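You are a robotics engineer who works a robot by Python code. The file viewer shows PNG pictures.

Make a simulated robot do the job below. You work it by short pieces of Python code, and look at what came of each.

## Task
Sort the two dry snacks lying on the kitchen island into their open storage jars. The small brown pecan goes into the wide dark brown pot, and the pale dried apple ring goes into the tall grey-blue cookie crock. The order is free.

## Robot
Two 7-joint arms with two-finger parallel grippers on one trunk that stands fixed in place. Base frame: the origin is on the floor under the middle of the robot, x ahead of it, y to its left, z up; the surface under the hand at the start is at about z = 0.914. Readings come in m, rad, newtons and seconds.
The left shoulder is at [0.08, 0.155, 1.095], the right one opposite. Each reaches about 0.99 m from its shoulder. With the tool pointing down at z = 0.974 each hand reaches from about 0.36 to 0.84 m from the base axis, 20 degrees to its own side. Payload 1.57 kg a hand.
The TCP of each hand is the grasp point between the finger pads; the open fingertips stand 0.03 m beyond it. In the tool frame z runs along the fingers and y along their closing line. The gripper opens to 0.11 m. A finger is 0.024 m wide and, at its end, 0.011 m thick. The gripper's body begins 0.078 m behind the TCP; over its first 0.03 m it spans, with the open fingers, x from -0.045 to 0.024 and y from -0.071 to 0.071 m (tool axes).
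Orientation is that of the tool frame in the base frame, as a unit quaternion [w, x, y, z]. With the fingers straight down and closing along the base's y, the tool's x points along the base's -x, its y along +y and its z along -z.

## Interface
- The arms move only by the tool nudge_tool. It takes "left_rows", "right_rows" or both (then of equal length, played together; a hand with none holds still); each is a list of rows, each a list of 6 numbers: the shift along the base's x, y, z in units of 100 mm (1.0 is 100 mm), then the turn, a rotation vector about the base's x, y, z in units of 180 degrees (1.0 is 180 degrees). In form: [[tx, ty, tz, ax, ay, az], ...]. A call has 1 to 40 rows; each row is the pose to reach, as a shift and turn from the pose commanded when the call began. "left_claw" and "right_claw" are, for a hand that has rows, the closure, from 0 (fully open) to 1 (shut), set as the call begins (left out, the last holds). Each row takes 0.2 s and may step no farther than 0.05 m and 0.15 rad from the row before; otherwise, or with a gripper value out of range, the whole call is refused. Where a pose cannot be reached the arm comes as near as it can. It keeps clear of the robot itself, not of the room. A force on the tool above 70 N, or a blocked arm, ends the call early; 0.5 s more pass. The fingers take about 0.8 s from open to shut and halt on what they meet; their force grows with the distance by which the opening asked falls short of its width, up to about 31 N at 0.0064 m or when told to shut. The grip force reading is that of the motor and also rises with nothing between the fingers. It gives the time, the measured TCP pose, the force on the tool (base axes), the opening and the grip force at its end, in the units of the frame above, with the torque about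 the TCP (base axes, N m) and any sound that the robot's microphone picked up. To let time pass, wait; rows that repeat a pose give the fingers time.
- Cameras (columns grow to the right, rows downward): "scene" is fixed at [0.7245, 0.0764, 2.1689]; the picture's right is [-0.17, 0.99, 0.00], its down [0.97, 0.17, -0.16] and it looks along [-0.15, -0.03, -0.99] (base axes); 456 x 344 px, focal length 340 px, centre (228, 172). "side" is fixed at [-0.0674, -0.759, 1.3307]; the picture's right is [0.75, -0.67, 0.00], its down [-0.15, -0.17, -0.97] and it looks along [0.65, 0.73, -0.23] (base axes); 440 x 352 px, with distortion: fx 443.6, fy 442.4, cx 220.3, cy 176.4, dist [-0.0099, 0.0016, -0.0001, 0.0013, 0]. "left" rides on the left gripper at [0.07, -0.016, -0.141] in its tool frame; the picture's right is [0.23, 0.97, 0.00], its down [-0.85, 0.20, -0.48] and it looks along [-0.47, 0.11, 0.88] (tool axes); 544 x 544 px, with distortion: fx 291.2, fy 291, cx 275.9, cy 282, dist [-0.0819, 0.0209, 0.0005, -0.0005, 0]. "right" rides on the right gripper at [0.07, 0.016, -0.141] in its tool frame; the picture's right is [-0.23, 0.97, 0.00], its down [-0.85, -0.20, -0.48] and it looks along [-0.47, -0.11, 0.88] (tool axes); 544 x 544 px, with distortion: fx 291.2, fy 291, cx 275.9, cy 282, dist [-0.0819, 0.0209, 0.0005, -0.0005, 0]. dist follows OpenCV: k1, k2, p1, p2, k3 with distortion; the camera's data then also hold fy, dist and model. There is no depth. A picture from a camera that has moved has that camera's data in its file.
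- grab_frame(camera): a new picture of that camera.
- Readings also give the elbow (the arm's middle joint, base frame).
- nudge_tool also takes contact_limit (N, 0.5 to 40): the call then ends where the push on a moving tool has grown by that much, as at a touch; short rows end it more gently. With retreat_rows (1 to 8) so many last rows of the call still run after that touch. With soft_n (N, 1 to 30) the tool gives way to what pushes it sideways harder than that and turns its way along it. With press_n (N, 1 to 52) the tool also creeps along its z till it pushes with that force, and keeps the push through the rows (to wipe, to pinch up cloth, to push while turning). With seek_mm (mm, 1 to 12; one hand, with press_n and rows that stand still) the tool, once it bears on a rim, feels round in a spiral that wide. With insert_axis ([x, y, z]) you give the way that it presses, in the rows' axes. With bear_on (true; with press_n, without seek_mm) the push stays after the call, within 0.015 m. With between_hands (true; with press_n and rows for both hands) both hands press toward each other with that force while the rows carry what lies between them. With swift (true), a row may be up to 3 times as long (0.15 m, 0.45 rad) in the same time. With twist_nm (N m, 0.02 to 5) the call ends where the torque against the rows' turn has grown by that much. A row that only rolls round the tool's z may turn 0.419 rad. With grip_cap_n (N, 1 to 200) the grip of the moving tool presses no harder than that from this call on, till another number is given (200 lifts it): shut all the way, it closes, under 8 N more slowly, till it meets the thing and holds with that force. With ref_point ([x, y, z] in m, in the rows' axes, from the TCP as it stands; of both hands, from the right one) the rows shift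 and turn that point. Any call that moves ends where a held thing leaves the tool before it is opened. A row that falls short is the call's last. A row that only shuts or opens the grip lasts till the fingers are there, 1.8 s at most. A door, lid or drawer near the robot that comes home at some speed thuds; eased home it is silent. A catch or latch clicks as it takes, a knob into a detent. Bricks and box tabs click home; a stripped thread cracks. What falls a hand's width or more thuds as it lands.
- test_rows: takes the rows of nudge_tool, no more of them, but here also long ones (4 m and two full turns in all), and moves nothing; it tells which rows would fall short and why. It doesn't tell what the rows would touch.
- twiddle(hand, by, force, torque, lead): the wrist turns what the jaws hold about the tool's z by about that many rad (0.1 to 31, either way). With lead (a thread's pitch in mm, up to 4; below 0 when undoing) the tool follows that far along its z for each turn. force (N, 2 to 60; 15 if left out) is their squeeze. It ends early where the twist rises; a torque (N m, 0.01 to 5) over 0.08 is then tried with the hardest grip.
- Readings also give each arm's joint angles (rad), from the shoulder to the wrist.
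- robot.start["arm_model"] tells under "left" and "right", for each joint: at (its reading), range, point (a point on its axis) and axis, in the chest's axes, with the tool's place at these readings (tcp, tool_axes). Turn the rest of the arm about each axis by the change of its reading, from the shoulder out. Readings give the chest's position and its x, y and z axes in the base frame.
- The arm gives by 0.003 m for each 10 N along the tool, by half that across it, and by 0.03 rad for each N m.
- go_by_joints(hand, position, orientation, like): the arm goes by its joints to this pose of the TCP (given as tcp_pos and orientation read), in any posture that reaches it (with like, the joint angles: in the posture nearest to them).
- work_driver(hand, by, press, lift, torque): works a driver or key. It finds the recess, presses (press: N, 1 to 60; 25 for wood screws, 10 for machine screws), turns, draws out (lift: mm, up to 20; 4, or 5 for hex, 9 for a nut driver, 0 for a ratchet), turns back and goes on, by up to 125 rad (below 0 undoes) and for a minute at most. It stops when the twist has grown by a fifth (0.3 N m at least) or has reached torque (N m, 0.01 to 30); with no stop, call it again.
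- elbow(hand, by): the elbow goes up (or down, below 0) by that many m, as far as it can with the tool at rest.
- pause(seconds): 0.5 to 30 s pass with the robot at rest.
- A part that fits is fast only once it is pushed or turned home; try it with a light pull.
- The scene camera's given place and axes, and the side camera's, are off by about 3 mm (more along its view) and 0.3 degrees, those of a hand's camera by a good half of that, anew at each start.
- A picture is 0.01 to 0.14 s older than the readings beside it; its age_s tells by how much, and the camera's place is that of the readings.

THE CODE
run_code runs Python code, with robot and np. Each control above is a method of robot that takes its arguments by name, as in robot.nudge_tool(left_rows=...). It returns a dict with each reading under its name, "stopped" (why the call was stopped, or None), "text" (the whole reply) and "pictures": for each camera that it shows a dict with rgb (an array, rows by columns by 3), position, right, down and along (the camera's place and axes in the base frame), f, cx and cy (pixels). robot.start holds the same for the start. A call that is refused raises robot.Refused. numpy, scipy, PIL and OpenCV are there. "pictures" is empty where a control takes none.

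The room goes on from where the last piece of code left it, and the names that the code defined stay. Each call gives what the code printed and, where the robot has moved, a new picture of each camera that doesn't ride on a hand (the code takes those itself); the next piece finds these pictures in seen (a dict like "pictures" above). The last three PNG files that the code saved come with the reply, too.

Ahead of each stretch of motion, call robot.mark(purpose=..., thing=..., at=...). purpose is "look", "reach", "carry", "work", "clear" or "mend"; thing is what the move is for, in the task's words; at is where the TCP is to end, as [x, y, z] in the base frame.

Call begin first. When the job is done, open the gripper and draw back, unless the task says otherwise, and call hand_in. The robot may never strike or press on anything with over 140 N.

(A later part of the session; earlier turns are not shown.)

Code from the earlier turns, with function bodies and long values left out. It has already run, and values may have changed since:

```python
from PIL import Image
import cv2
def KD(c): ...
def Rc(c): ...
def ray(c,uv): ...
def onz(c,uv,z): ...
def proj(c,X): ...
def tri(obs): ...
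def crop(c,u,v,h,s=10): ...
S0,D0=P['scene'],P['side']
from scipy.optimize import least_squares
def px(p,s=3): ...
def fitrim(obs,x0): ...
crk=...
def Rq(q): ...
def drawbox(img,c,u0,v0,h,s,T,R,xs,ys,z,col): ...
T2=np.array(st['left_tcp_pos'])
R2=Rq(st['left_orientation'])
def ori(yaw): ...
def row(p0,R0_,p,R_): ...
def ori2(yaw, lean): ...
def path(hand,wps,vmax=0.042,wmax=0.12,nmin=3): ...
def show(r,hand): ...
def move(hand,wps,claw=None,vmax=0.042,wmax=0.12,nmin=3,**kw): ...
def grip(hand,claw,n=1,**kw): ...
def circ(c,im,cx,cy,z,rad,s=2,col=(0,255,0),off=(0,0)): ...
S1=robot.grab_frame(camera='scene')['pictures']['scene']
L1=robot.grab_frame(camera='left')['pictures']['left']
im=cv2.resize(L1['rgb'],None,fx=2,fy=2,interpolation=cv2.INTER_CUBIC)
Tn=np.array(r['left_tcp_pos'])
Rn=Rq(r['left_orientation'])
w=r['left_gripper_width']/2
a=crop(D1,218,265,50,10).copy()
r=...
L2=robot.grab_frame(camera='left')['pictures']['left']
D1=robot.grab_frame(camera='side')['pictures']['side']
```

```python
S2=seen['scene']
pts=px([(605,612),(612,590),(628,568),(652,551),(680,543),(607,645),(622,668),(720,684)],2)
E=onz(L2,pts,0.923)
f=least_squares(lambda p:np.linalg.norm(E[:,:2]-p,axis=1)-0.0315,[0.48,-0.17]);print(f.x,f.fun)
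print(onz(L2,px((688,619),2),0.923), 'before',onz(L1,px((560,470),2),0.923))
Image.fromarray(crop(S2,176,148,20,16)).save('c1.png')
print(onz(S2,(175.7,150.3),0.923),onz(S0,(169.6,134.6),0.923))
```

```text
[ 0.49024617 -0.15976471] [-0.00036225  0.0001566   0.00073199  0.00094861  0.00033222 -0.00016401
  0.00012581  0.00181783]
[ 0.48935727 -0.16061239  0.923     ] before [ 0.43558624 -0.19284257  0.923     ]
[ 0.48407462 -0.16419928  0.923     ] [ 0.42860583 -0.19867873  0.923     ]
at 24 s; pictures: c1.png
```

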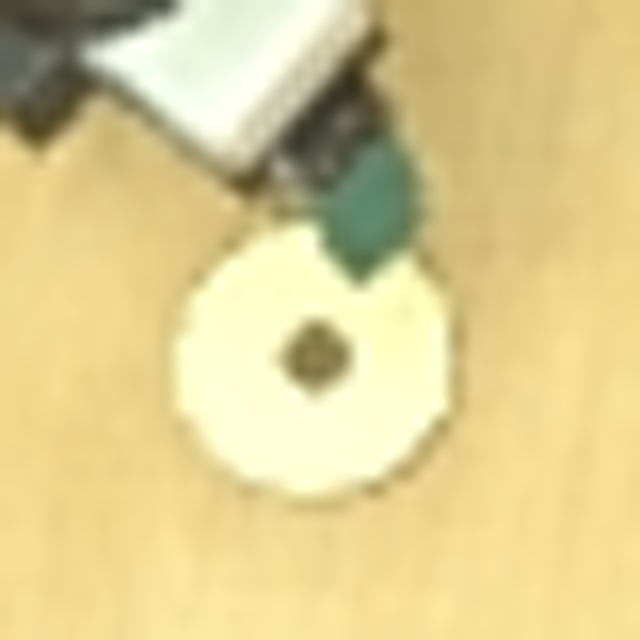

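```python
robot.mark(purpose='mend',thing='pale dried apple ring',at=[0.4885,-0.1595,0.972])
r=move('left',[((0.4340,-0.1924,0.968),ori(-30)),((0.455,-0.18,0.98),ori(-30)),((0.4890,-0.1593,0.972),ori(-30))],vmax=0.02)
L3=robot.grab_frame(camera='left')['pictures']['left']
im=cv2.resize(L3['rgb'],None,fx=2,fy=2,interpolation=cv2.INTER_CUBIC);circ(L3,im,0.4885,-0.1595,0.923,0.032,col=(255,0,0))
Image.fromarray(im).save('l1.png')
```

```text
None 25.9 {'left_tcp_pos': [0.4872, -0.1611, 0.9721], 'left_orientation': [0.0, 0.258, 0.966, -0.004], 'left_force': [0.1, -0.2, -0.6], 'left_ft_torque': [0.02, 0.0, -0.02], 'left_gripper_width': 0.0919, 'left_grip_force': 0.2, 'left_joint angles': [-0.49, 0.625, 0.26, 1.785, -0.349, 0.881, 0.433], 'left_elbow': [0.3029, 0.0733, 1.4099], "left joints allow a turn about the tool's z of": [4.014, -3.491]}
at 26 s; pictures: scene, side, l1.png
```

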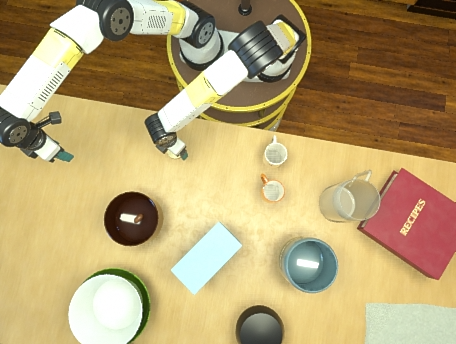

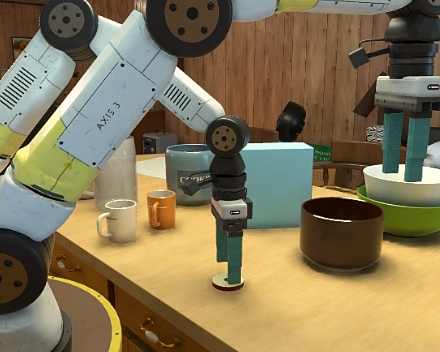

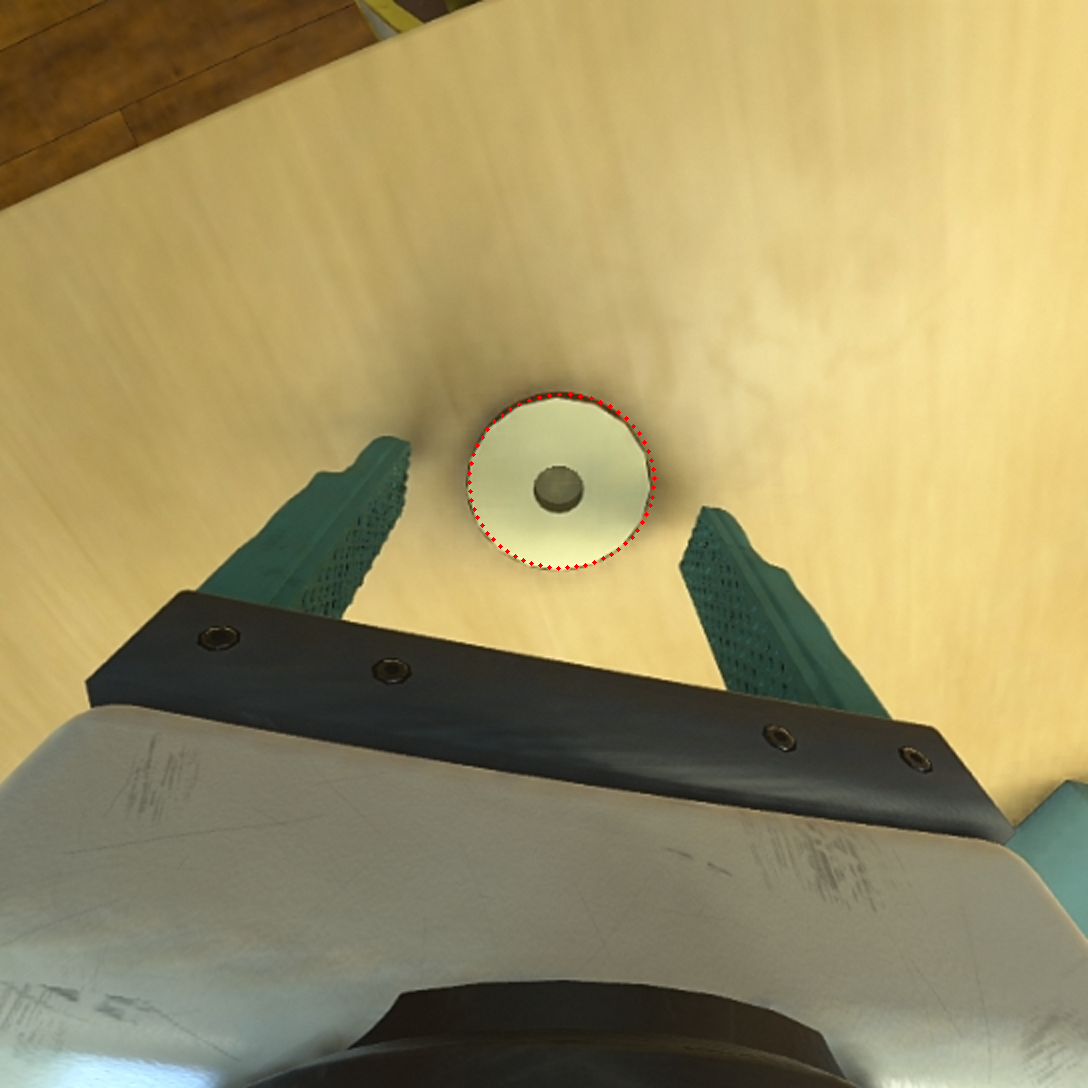

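```python
robot.mark(purpose='reach',thing='pale dried apple ring',at=[0.488,-0.160,0.9455])
r=move('left',[((0.4885,-0.1597,0.9452),ori(-30))],vmax=0.008,contact_limit=4)
L4=robot.grab_frame(camera='left')['pictures']['left']
q=proj(L4,[[0.488+a,-0.160+b,0.923] for a,b in [(.02,0),(-.02,0),(0,.02),(0,-.02),(0,0),(-.05,.02)]]).round().astype(int)
print([L4['rgb'][v,u] for u,v in q])
im=cv2.resize(L4['rgb'],None,fx=2,fy=2,interpolation=cv2.INTER_CUBIC);circ(L4,im,0.4885,-0.1595,0.923,0.032,col=(255,0,0))
Image.fromarray(im).save('l1.png')
D1=robot.grab_frame(camera='side')['pictures']['side']
Image.fromarray(crop(D1,228,275,40,10)).save('d1.png')
```

```text
None 27.4 {'left_tcp_pos': [0.4878, -0.1605, 0.9462], 'left_orientation': [-0.001, 0.257, 0.967, -0.002], 'left_force': [0.0, 1.0, -0.5], 'left_ft_torque': [0.0, -0.06, 0.03], 'left_gripper_width': 0.0919, 'left_grip_force': 0.1, 'left_joint angles': [-0.497, 0.663, 0.243, 1.805, -0.368, 0.826, 0.447], 'left_elbow': [0.313, 0.0679, 1.3996], "left joints allow a turn about the tool's z of": [4.014, -3.491]}
[array([196, 196, 140], dtype=uint8), array([181, 183, 131], dtype=uint8), array([173, 174, 122], dtype=uint8), array([167, 167, 118], dtype=uint8), array([83, 83, 55], dtype=uint8), array([193, 172, 113], dtype=uint8)]
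at 27 s; pictures: scene, side, l1.png, d1.png
```

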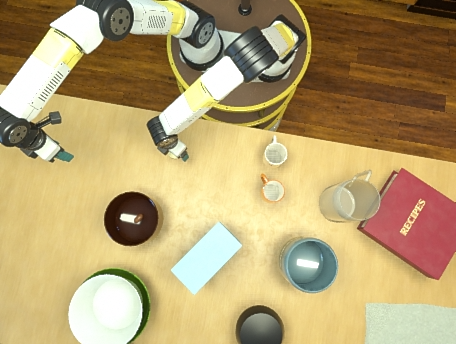

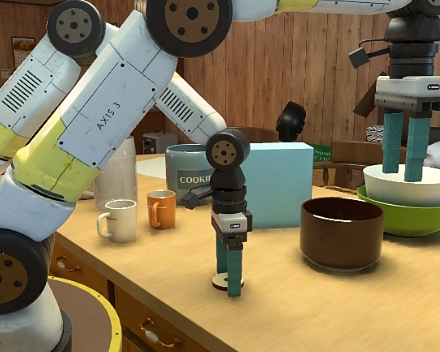

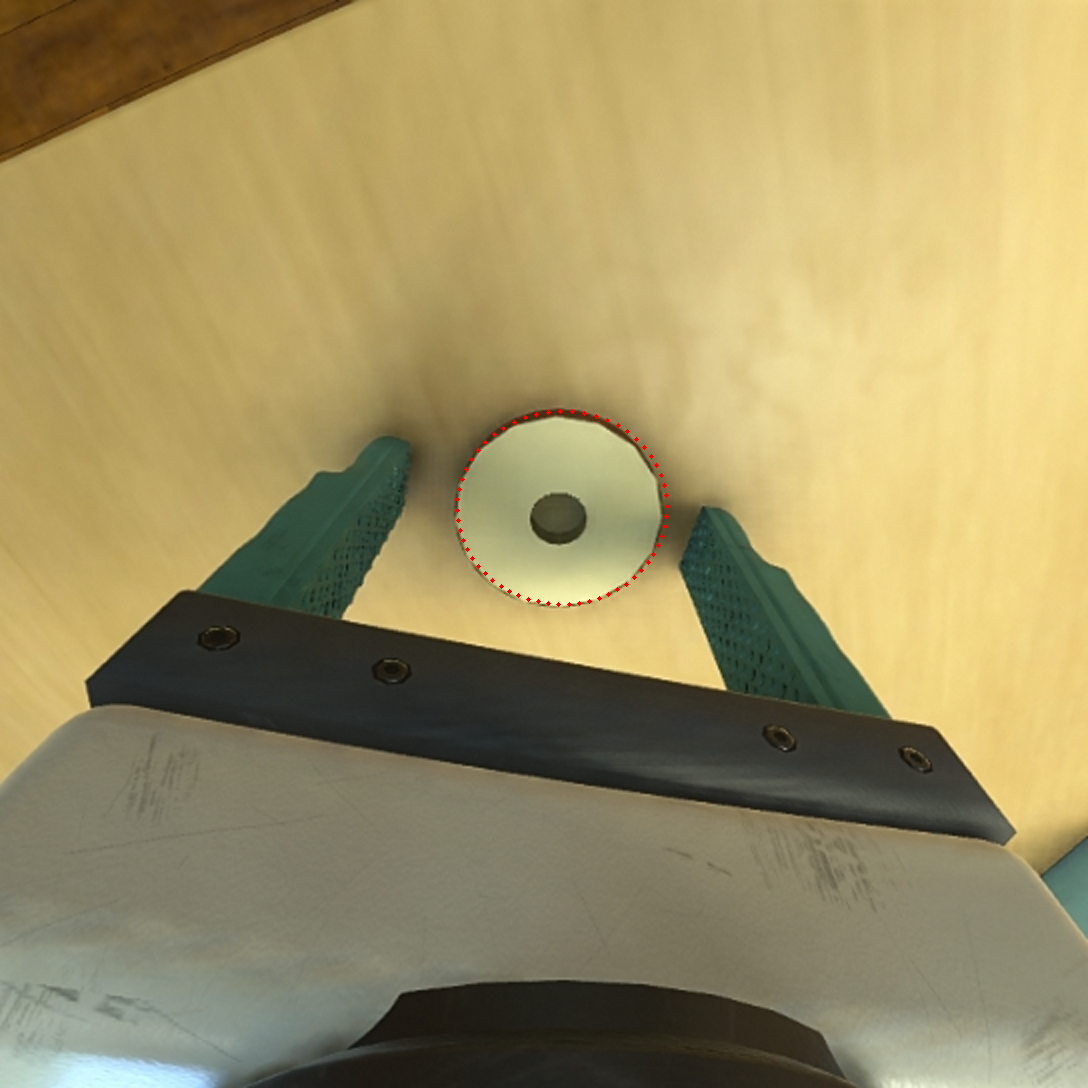

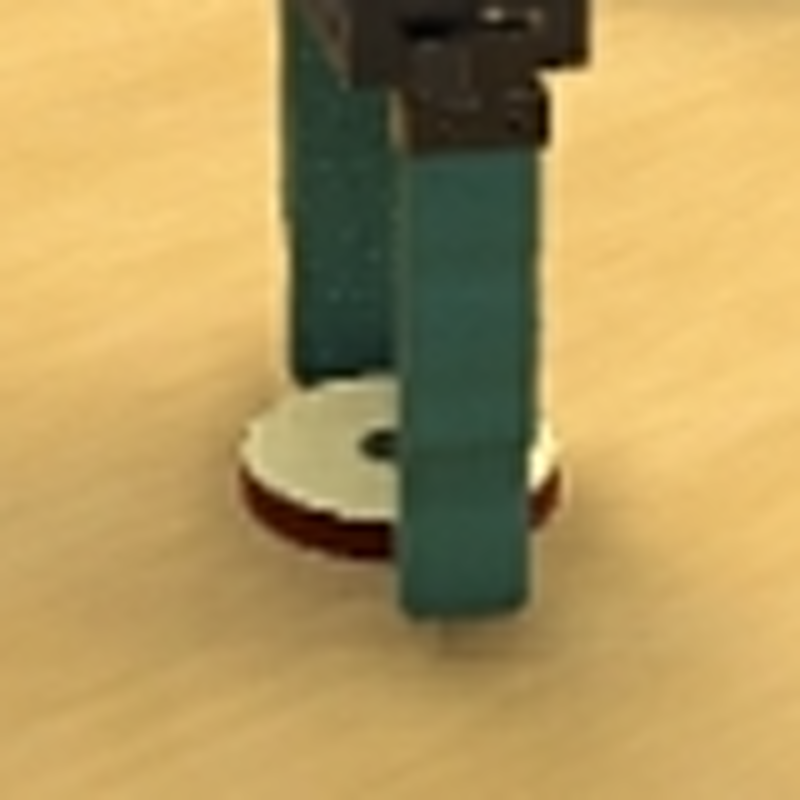

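```python
r=grip('left',1.0,n=1,grip_cap_n=11)
L5=robot.grab_frame(camera='left')['pictures']['left']
Image.fromarray(L5['rgb']).resize((1088,1088),Image.BICUBIC).save('l1.png')
# obstacles on the way
print('pitcher',fitrim([(S0,px([(1004,600),(1075,535),(1140,598),(1075,660)])),(D0,px([(277,414),(402,413),(340,402),(340,423)]))],[0.6,0.44,1.14,0.06]))
print('orange',tri([(S0,px((821,573))),(D0,px((484,581)))]),'white',tri([(S0,px((828,461))),(D0,px((362,613)))]))
wps=[((0.492,-0.153,1.02),ori(-30)),((0.53,-0.04,1.15),ori2(-18,3)),((0.60,0.16,1.19),ori2(0,9)),((0.72,0.305,1.185),ori2(12,14)),((0.787,0.345,1.158),ori2(15,14))]
rows,Pp,Rr=path('left',wps);print(len(rows),robot.test_rows(left_rows=rows)['text']);print(Pp.round(3))
```

```text
None 30.2 {'left_tcp_pos': [0.4882, -0.1606, 0.9464], 'left_orientation': [-0.002, 0.257, 0.966, 0.001], 'left_force': [0.4, -0.2, 1.2], 'left_mean force': [-0.1, 0.03, 0.19], 'left_ft_torque': [-0.02, 0.02, 0.04], 'left_gripper_width': 0.0629, 'left_grip_force': 9.0, 'left_joint angles': [-0.499, 0.665, 0.241, 1.799, -0.368, 0.833, 0.447], 'left_elbow': [0.3139, 0.062, 1.4003], "left joints allow a turn about the tool's z of": [4.014, -3.491]}
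pitcher (array([0.57857059, 0.44681684, 1.13920353, 0.06579587]), array([0.8, 0.7, 1.1, 0.9, 0.5, 0.2, 0.1, 0.8]))
orange (array([0.58204386, 0.20900183, 1.00993549]), [array([ 0., -0.]), array([-0., -0.])]) white (array([0.45175125, 0.19727904, 1.00883203]), [array([-0. ,  0.1]), array([-0.1, -0. ])])
20 every row is in reach
[[ 0.488 -0.16   0.945]
 [ 0.489 -0.159  0.962]
 [ 0.49  -0.156  0.996]
 [ 0.493 -0.15   1.032]
 [ 0.499 -0.132  1.069]
 [ 0.509 -0.105  1.103]
 [ 0.519 -0.072  1.131]
 [ 0.53  -0.04   1.15 ]
 [ 0.541 -0.007  1.162]
 [ 0.552  0.031  1.172]
 [ 0.565  0.071  1.181]
 [ 0.579  0.111  1.187]
 [ 0.594  0.149  1.19 ]
 [ 0.613  0.183  1.19 ]
 [ 0.636  0.217  1.189]
 [ 0.663  0.25   1.188]
 [ 0.692  0.28   1.187]
 [ 0.721  0.306  1.185]
 [ 0.753  0.327  1.175]
 [ 0.775  0.339  1.164]
 [ 0.787  0.345  1.158]]
at 30 s; pictures: scene, side, l1.png
```

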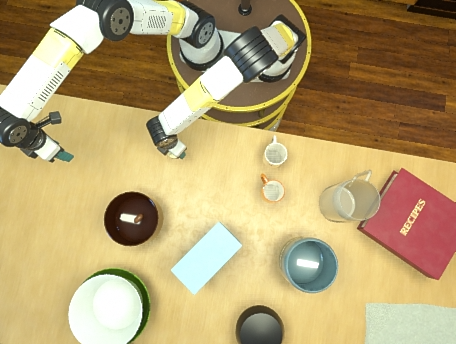

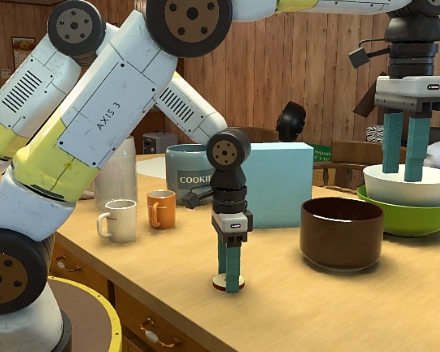

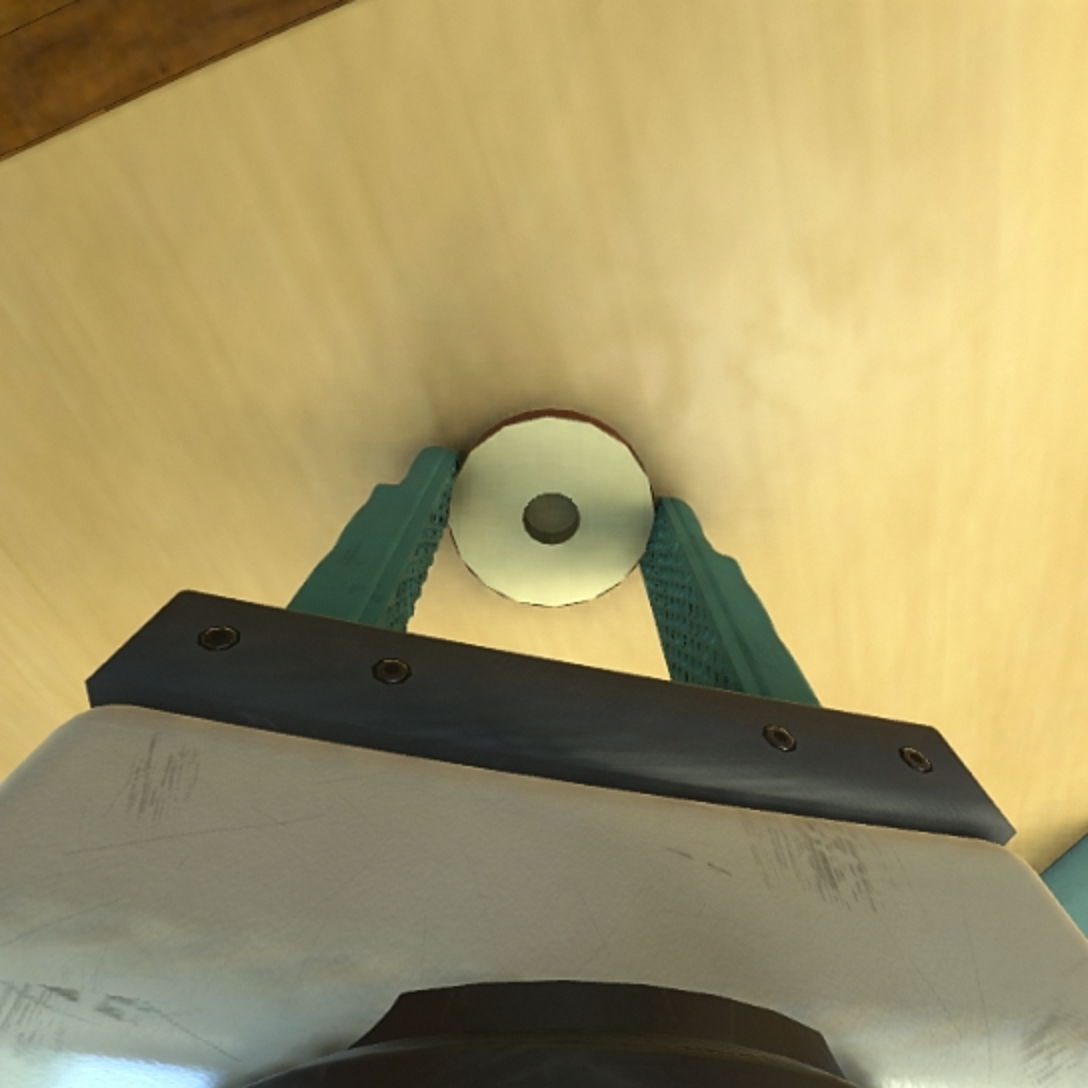

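```python
robot.mark(purpose='carry',thing='pale dried apple ring',at=[0.806,0.350,0.985])
r=move('left',wps)
L6=robot.grab_frame(camera='left')['pictures']['left']
im=cv2.resize(L6['rgb'],None,fx=2,fy=2,interpolation=cv2.INTER_CUBIC);circ(L6,im,*crk,col=(255,0,0))
Image.fromarray(im).save('l1.png')
D2=robot.grab_frame(camera='side')['pictures']['side']
Image.fromarray(crop(D2,180,130,85,6)).save('d1.png')
```

```text
None 35.2 {'left_tcp_pos': [0.7892, 0.342, 1.1575], 'left_orientation': [0.121, -0.127, 0.984, 0.013], 'left_force': [-0.4, -0.7, -1.1], 'left_ft_torque': [-0.01, 0.01, 0.0], 'left_gripper_width': 0.0629, 'left_grip_force': 9.4, 'left_joint angles': [0.175, 0.857, -0.051, 0.543, -0.124, 1.461, 0.033], 'left_elbow': [0.3964, 0.2435, 1.3086], "left joints allow a turn about the tool's z of": [3.142, -3.142]}
at 35 s; pictures: scene, side, l1.png, d1.png
```

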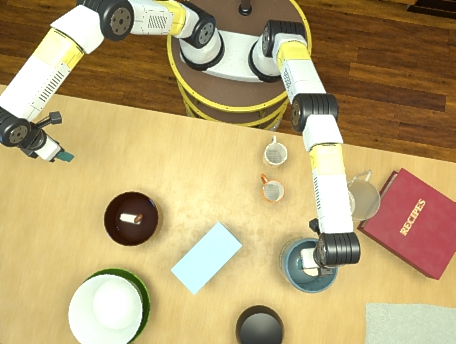

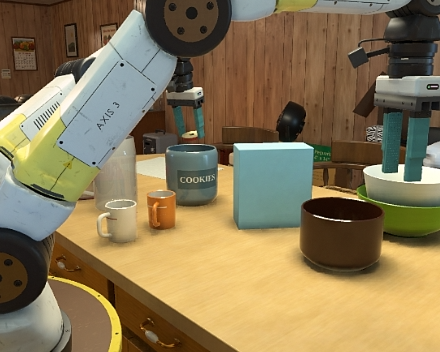

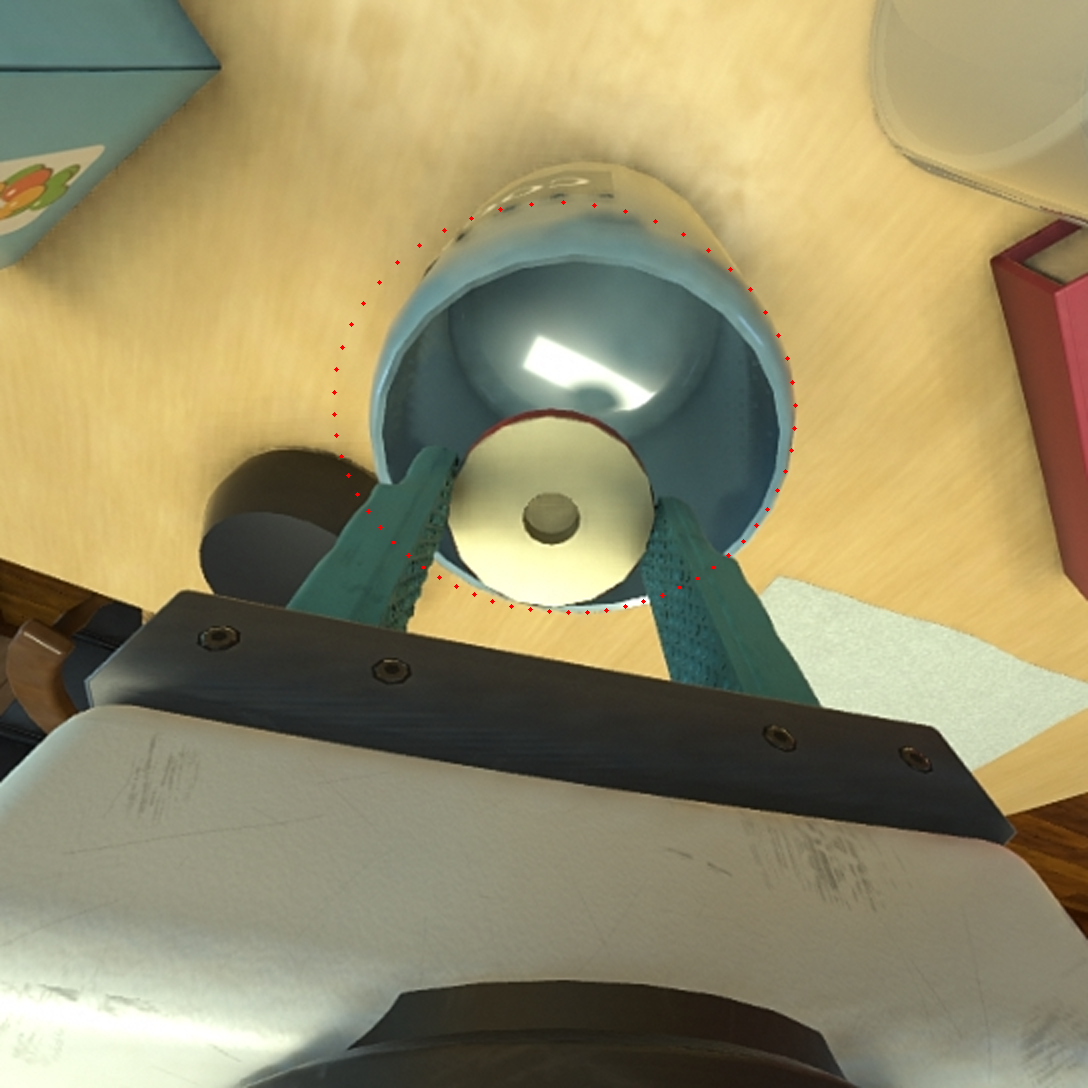

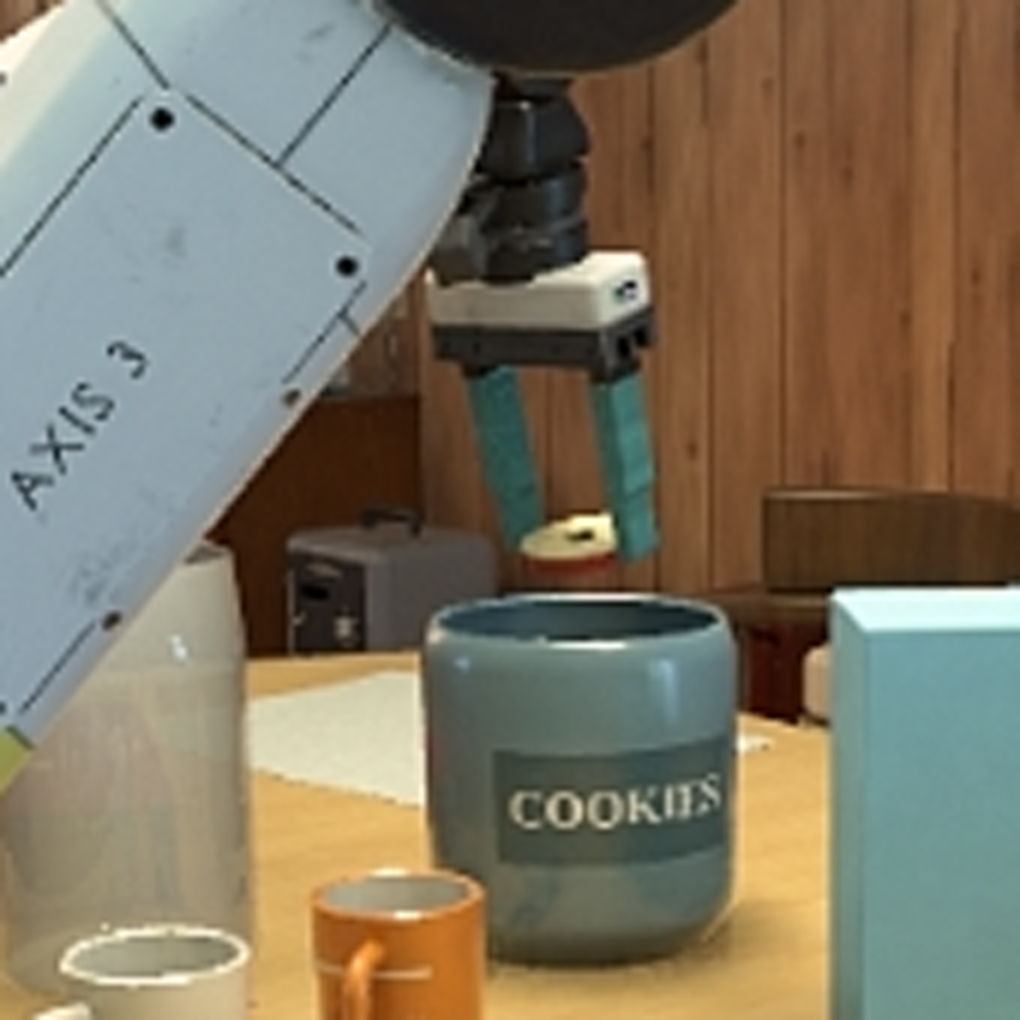

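```python
inner=px([(385,425),(388,385),(405,350),(430,318),(475,285),(530,267),(582,262),(640,270),(700,297),(745,342),(770,385),(779,430),(772,480),(750,525),(620,598),(393,478)],2)
for z in (1.09,1.095,1.10):
    E=onz(L6,inner,z);f=least_squares(lambda p:np.linalg.norm(E[:,:2]-p[:2],axis=1)-p[2],[.8,.35,.07]);print(z,f.x,np.abs(f.fun).max())
sin_=np.array([px(p,8)+np.array((310,265))-45 for p in [(906-720,365),(1290-720,368),(1095-720,169),(1097-720,566)]])
din=np.array([px(p,8)+np.array((192,175))-45 for p in [(170,148),(546,145),(355,121),(355,173)]])
print(fitrim([(L6,inner),(D0,din)],[.8,.35,1.095,.07]))
print(fitrim([(S0,sin_),(D0,din)],[.8,.35,1.095,.07]))
Tn=np.array(r['left_tcp_pos']);Rn=Rq(r['left_orientation'])
o=Rn.inv().apply(L6['position']-Tn)
for p in [(183,590),(87,682),(90,708),(935,725),(1016,832)]:
    d=Rn.inv().apply(ray(L6,px(p,2)));print(p,o+d*(0.024-o[0])/d[0])
```

```text
1.09 [0.80149495 0.35535365 0.07337961] 0.001128017144111787
1.095 [0.79863795 0.35390233 0.07142386] 0.001097952045226877
1.1 [0.79578094 0.352451   0.06946812] 0.0010678882710241783
(array([0.80137391, 0.35512035, 1.09088754, 0.07324768]), array([0.9, 1.1, 0.7, 0.8, 0.7, 0.5, 0.8, 0.6, 0.4, 1. , 0.2, 0.6, 0.7,
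       1.1, 1.2, 1.1, 0.5, 0.9, 0.4, 0.8]))
(array([0.79906734, 0.3506457 , 1.09254681, 0.07413612]), array([0.1, 0.2, 0.1, 0.1, 0.3, 0.3, 0.6, 0.6]))
(183, 590) [ 0.024      -0.05277566 -0.08058672]
(87, 682) [ 0.024      -0.05284513 -0.09831886]
(90, 708) [ 0.024      -0.05047421 -0.10141811]
(935, 725) [ 0.024       0.05320636 -0.07962914]
(1016, 832) [ 0.024       0.05292055 -0.09816539]
at 35 s; pictures: none, as the robot has not moved
```

```python
C=np.array([0.7995,0.3545,1.091])
def inpose(depth,lean):
    Rr=ori2(15,lean);return (C+Rr.apply([0,0,depth]),Rr)
A=[inpose(-0.02,12.5),inpose(0.03,11),inpose(0.066,9.5)];B=[inpose(0.116,6.5)]
print(B[0][0],robot.test_rows(left_rows=path('left',A+B,vmax=0.01)[0])['text'])
robot.mark(purpose='carry',thing='pale dried apple ring',at=[float(x) for x in B[0][0]])
r=move('left',A,vmax=0.025)
err=np.array(r['left_tcp_pos'])-A[-1][0];print(err)
if r['stopped'] is None and np.linalg.norm(err)<0.006 and np.linalg.norm(r['left_force'])<3:
    r=move('left',B,vmax=0.008,contact_limit=2.5)
L7=robot.grab_frame(camera='left')['pictures']['left']
Image.fromarray(L7['rgb']).resize((1088,1088),Image.BICUBIC).save('l1.png')
D2=robot.grab_frame(camera='side')['pictures']['side']
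Image.fromarray(crop(D2,180,140,75,6)).save('d1.png')
```

```text
[0.81218413 0.3578987  0.97574566] every row is in reach
None 37.1 {'left_tcp_pos': [0.8087, 0.3581, 1.0256], 'left_orientation': [0.084, -0.128, 0.988, 0.01], 'left_force': [0.9, 0.1, 0.8], 'left_ft_torque': [0.02, -0.02, 0.03], 'left_gripper_width': 0.0629, 'left_grip_force': 9.0, 'left_joint angles': [0.22, 1.016, -0.051, 0.586, -0.113, 1.325, 0.017], 'left_elbow': [0.4254, 0.2594, 1.2539], "left joints allow a turn about the tool's z of": [3.142, -3.142]}
[-0.00132197  0.00078065 -0.00030515]
None 39.8 {'left_tcp_pos': [0.8111, 0.3583, 0.9758], 'left_orientation': [0.055, -0.129, 0.99, 0.005], 'left_force': [0.9, -0.6, -1.8], 'left_ft_torque': [0.04, -0.04, -0.01], 'left_gripper_width': 0.0629, 'left_grip_force': 8.9, 'left_joint angles': [0.232, 1.143, -0.049, 0.459, -0.108, 1.386, 0.012], 'left_elbow': [0.4392, 0.2629, 1.2079], "left joints allow a turn about the tool's z of": [3.142, -3.142]}
at 40 s; pictures: scene, side, l1.png, d1.png
```

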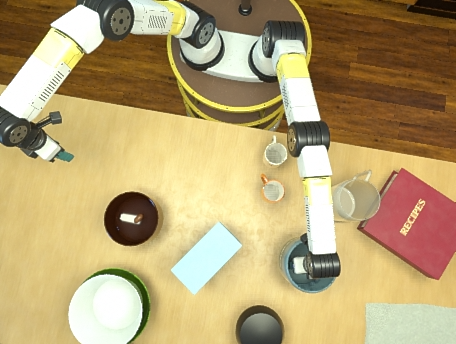

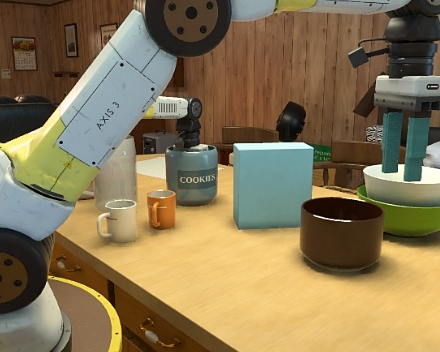

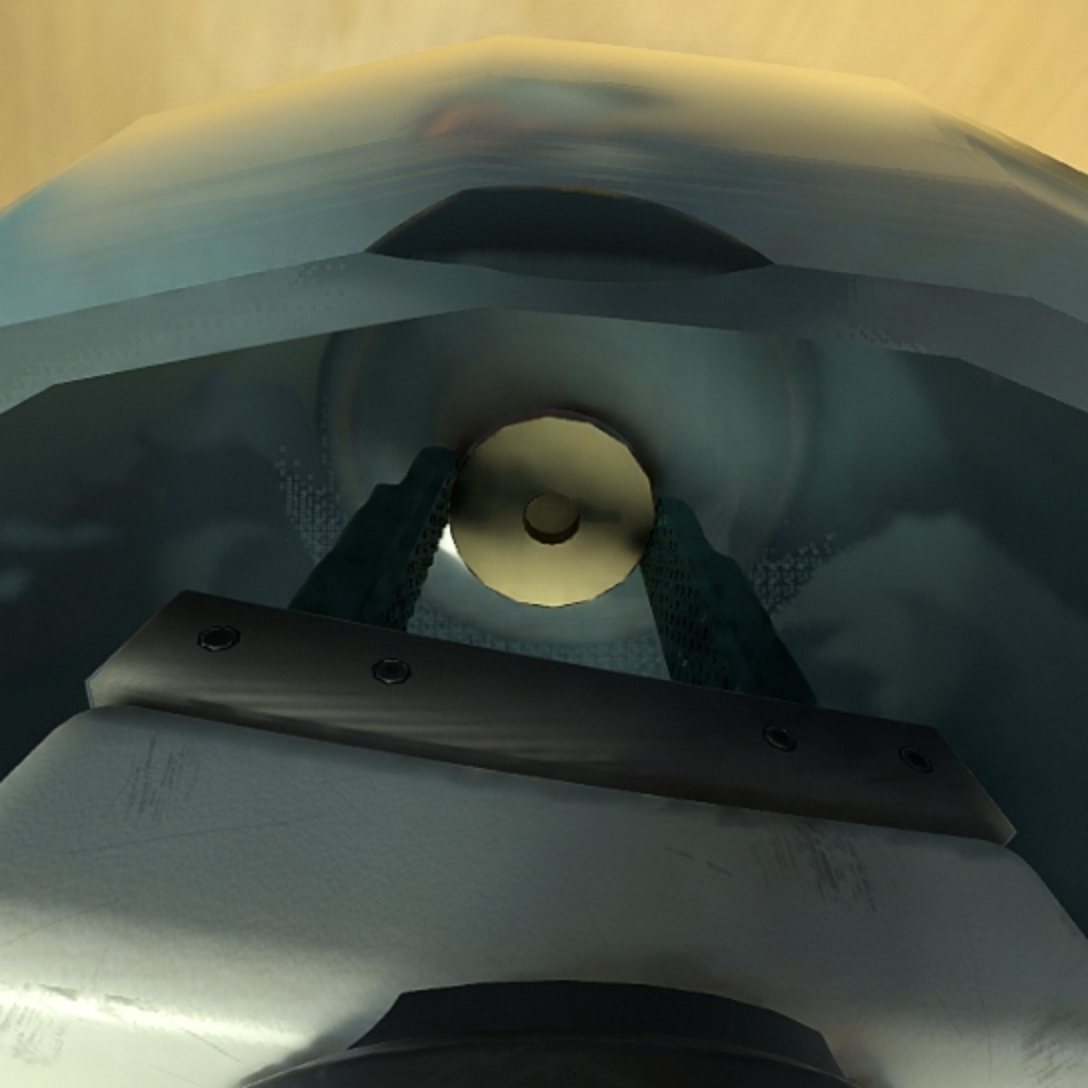

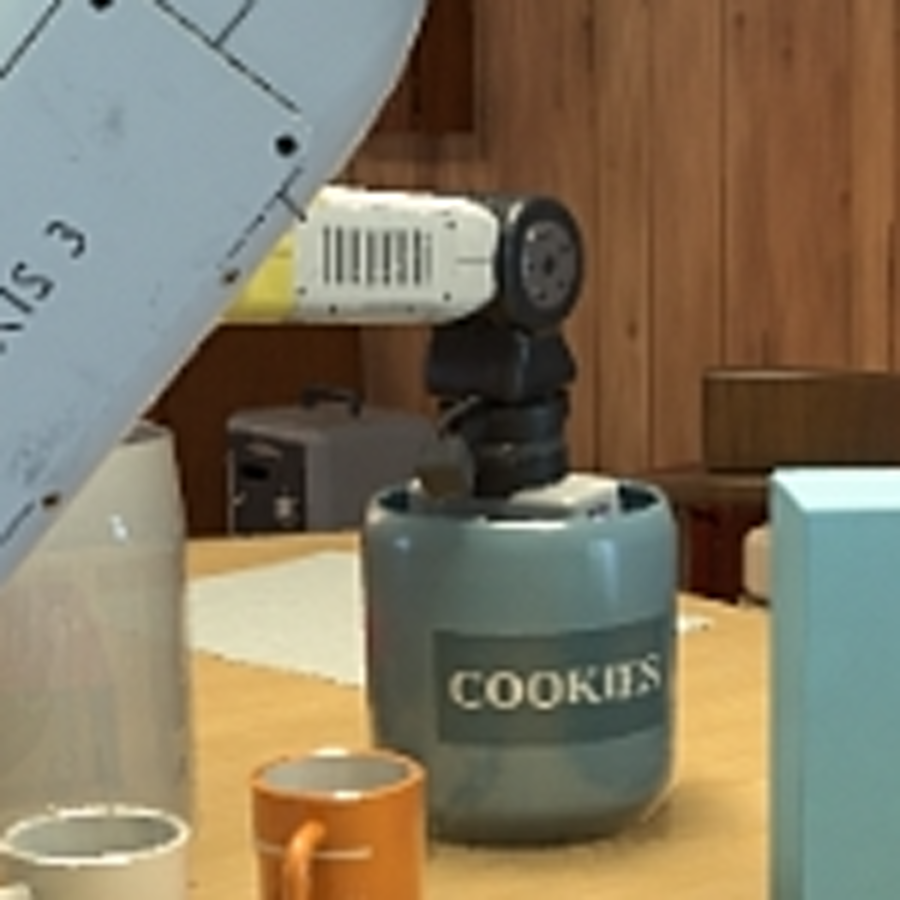

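```python
robot.mark(purpose='clear',thing='pale dried apple ring',at=[0.62,0.23,1.25])
r=grip('left',0.30);print([l for l in r['text'].split('\n') if 'sound' in l.lower()])
L8=robot.grab_frame(camera='left')['pictures']['left']
Image.fromarray(L8['rgb']).resize((816,816),Image.BICUBIC).save('l1.png')
```

```text
None 40.3 {'left_tcp_pos': [0.8107, 0.3565, 0.9754], 'left_orientation': [0.059, -0.128, 0.99, 0.005], 'left_force': [0.3, 0.9, 0.2], 'left_mean force': [0.26, 0.38, -0.36], 'left_ft_torque': [-0.03, 0.01, 0.03], 'left_gripper_width': 0.0767, 'left_grip_force': 0.0, 'left_joint angles': [0.232, 1.122, -0.049, 0.503, -0.108, 1.356, 0.014], 'left_elbow': [0.4425, 0.2621, 1.2125], "left joints allow a turn about the tool's z of": [3.142, -3.142]}
[]
at 40 s; pictures: scene, side, l1.png
```

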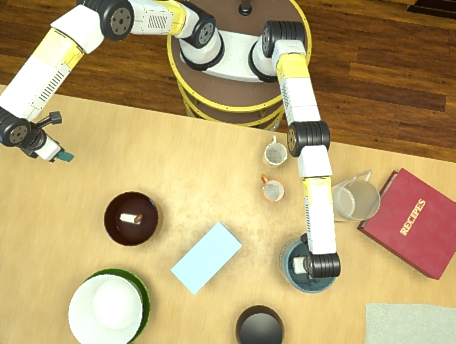

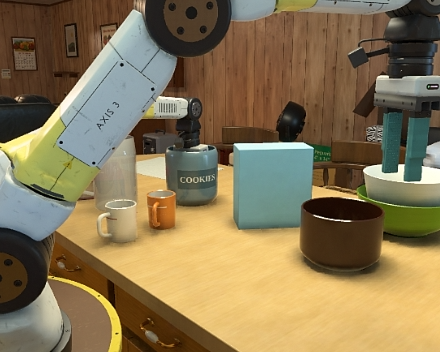

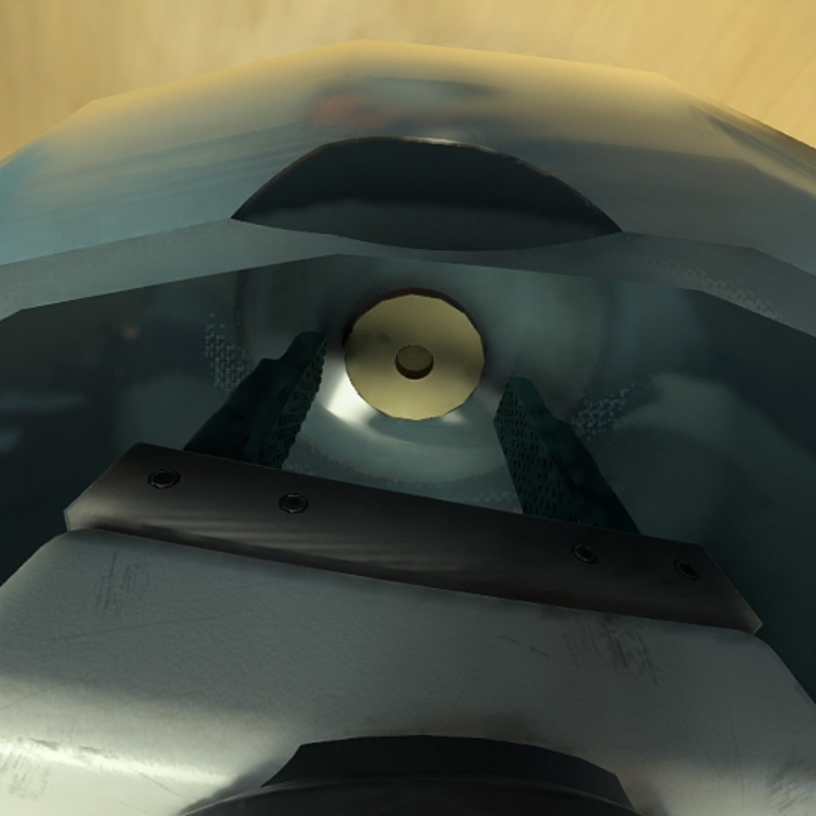

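```python
robot.mark(purpose='clear',thing='pale dried apple ring',at=[0.62,0.25,1.24])
r=move('left',[inpose(0.066,9.5),inpose(0.03,11),inpose(-0.02,12.5),inpose(-0.07,14),((0.74,0.325,1.20),ori2(14,13)),((0.62,0.25,1.24),ori2(10,6))],vmax=0.03)
S3=robot.grab_frame(camera='scene')['pictures']['scene']
Image.fromarray(np.hstack([S0['rgb'],S3['rgb']])).resize((456*4,344*2),Image.BICUBIC).save('cmp.png')
Image.fromarray(np.vstack([np.hstack([crop(S,131,218,45,6),crop(S,310,265,45,6)]) for S in (S0,S3)])).save('c2.png')
```

```text
None 44.3 {'left_tcp_pos': [0.6186, 0.2502, 1.2399], 'left_orientation': [0.053, -0.087, 0.995, 0.006], 'left_force': [0.1, -1.5, 0.2], 'left_ft_torque': [-0.04, -0.02, 0.01], 'left_gripper_width': 0.0767, 'left_grip_force': 0.0, 'left_joint angles': [0.024, 0.325, -0.044, 1.244, -0.159, 1.454, 0.11], 'left_elbow': [0.2427, 0.2214, 1.4493], "left joints allow a turn about the tool's z of": [3.316, -2.967]}
at 44 s; pictures: scene, side, cmp.png, c2.png
```

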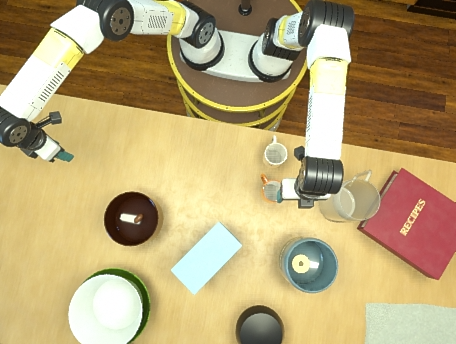

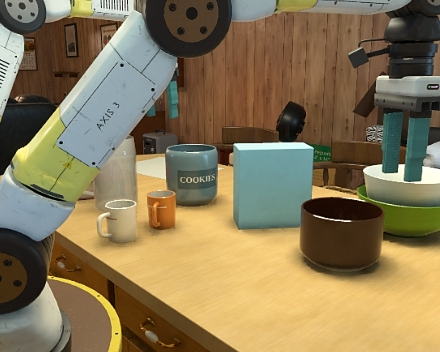

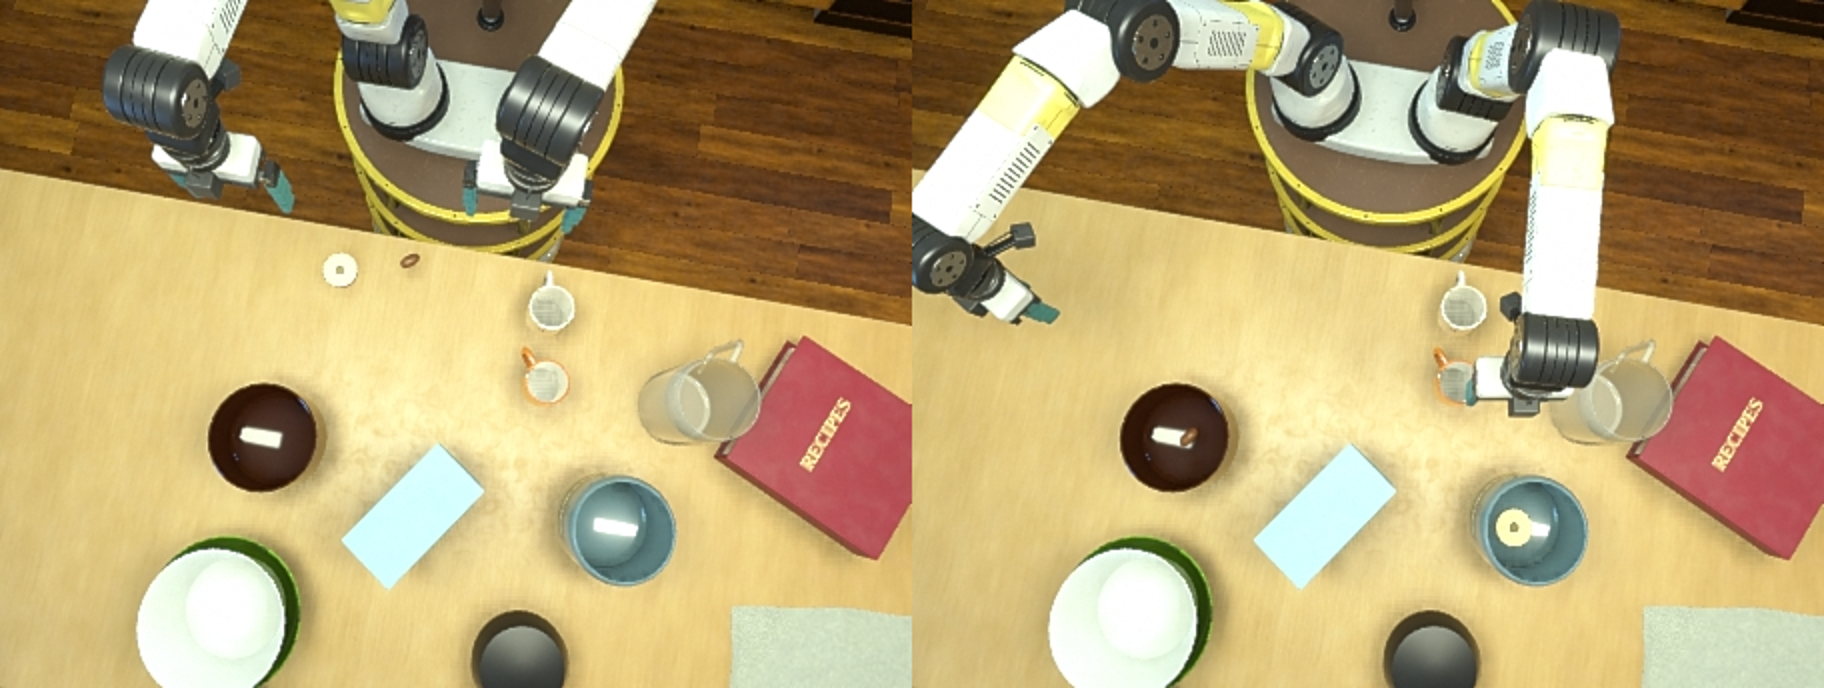

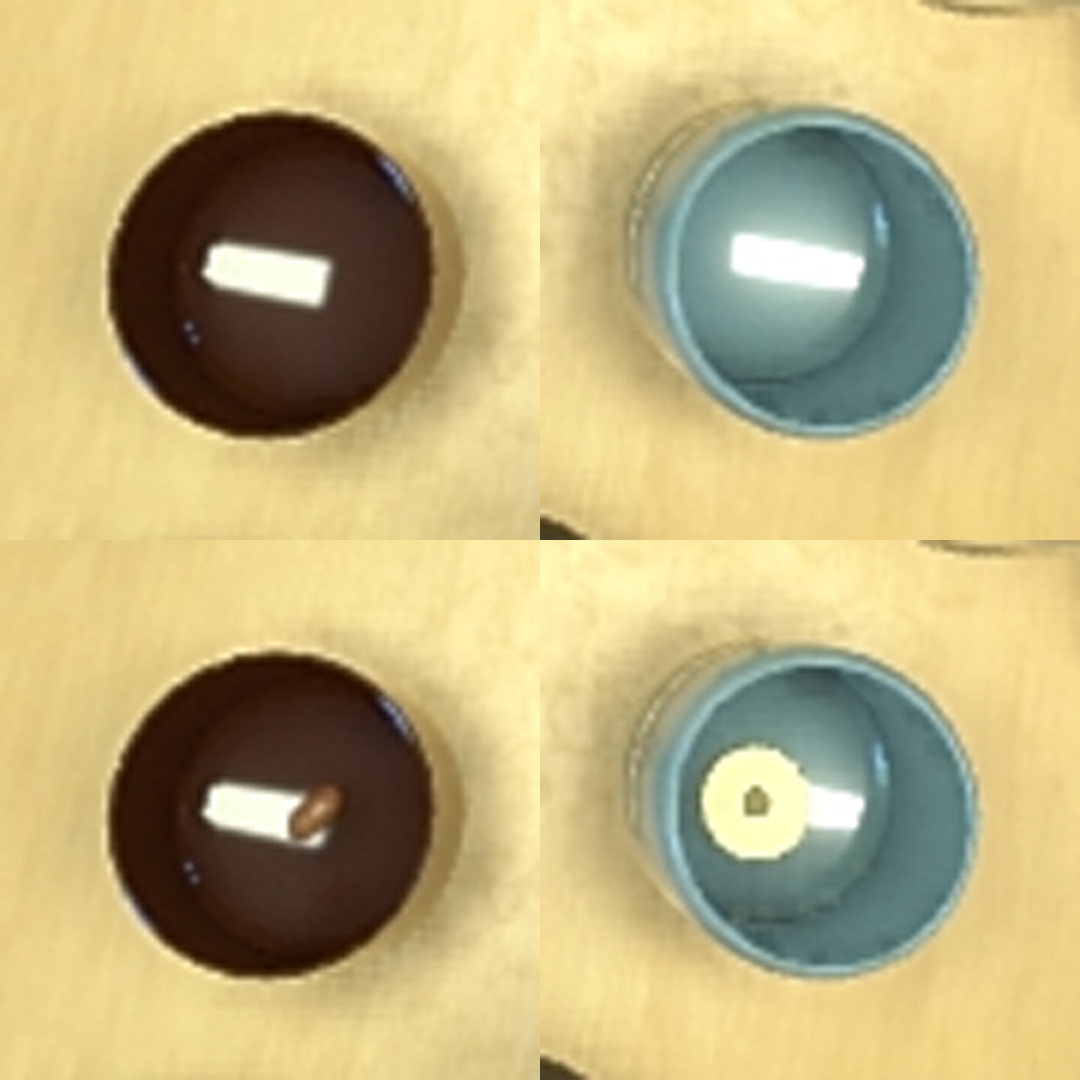

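Request:
hand_in()

```text
Handed in.
```

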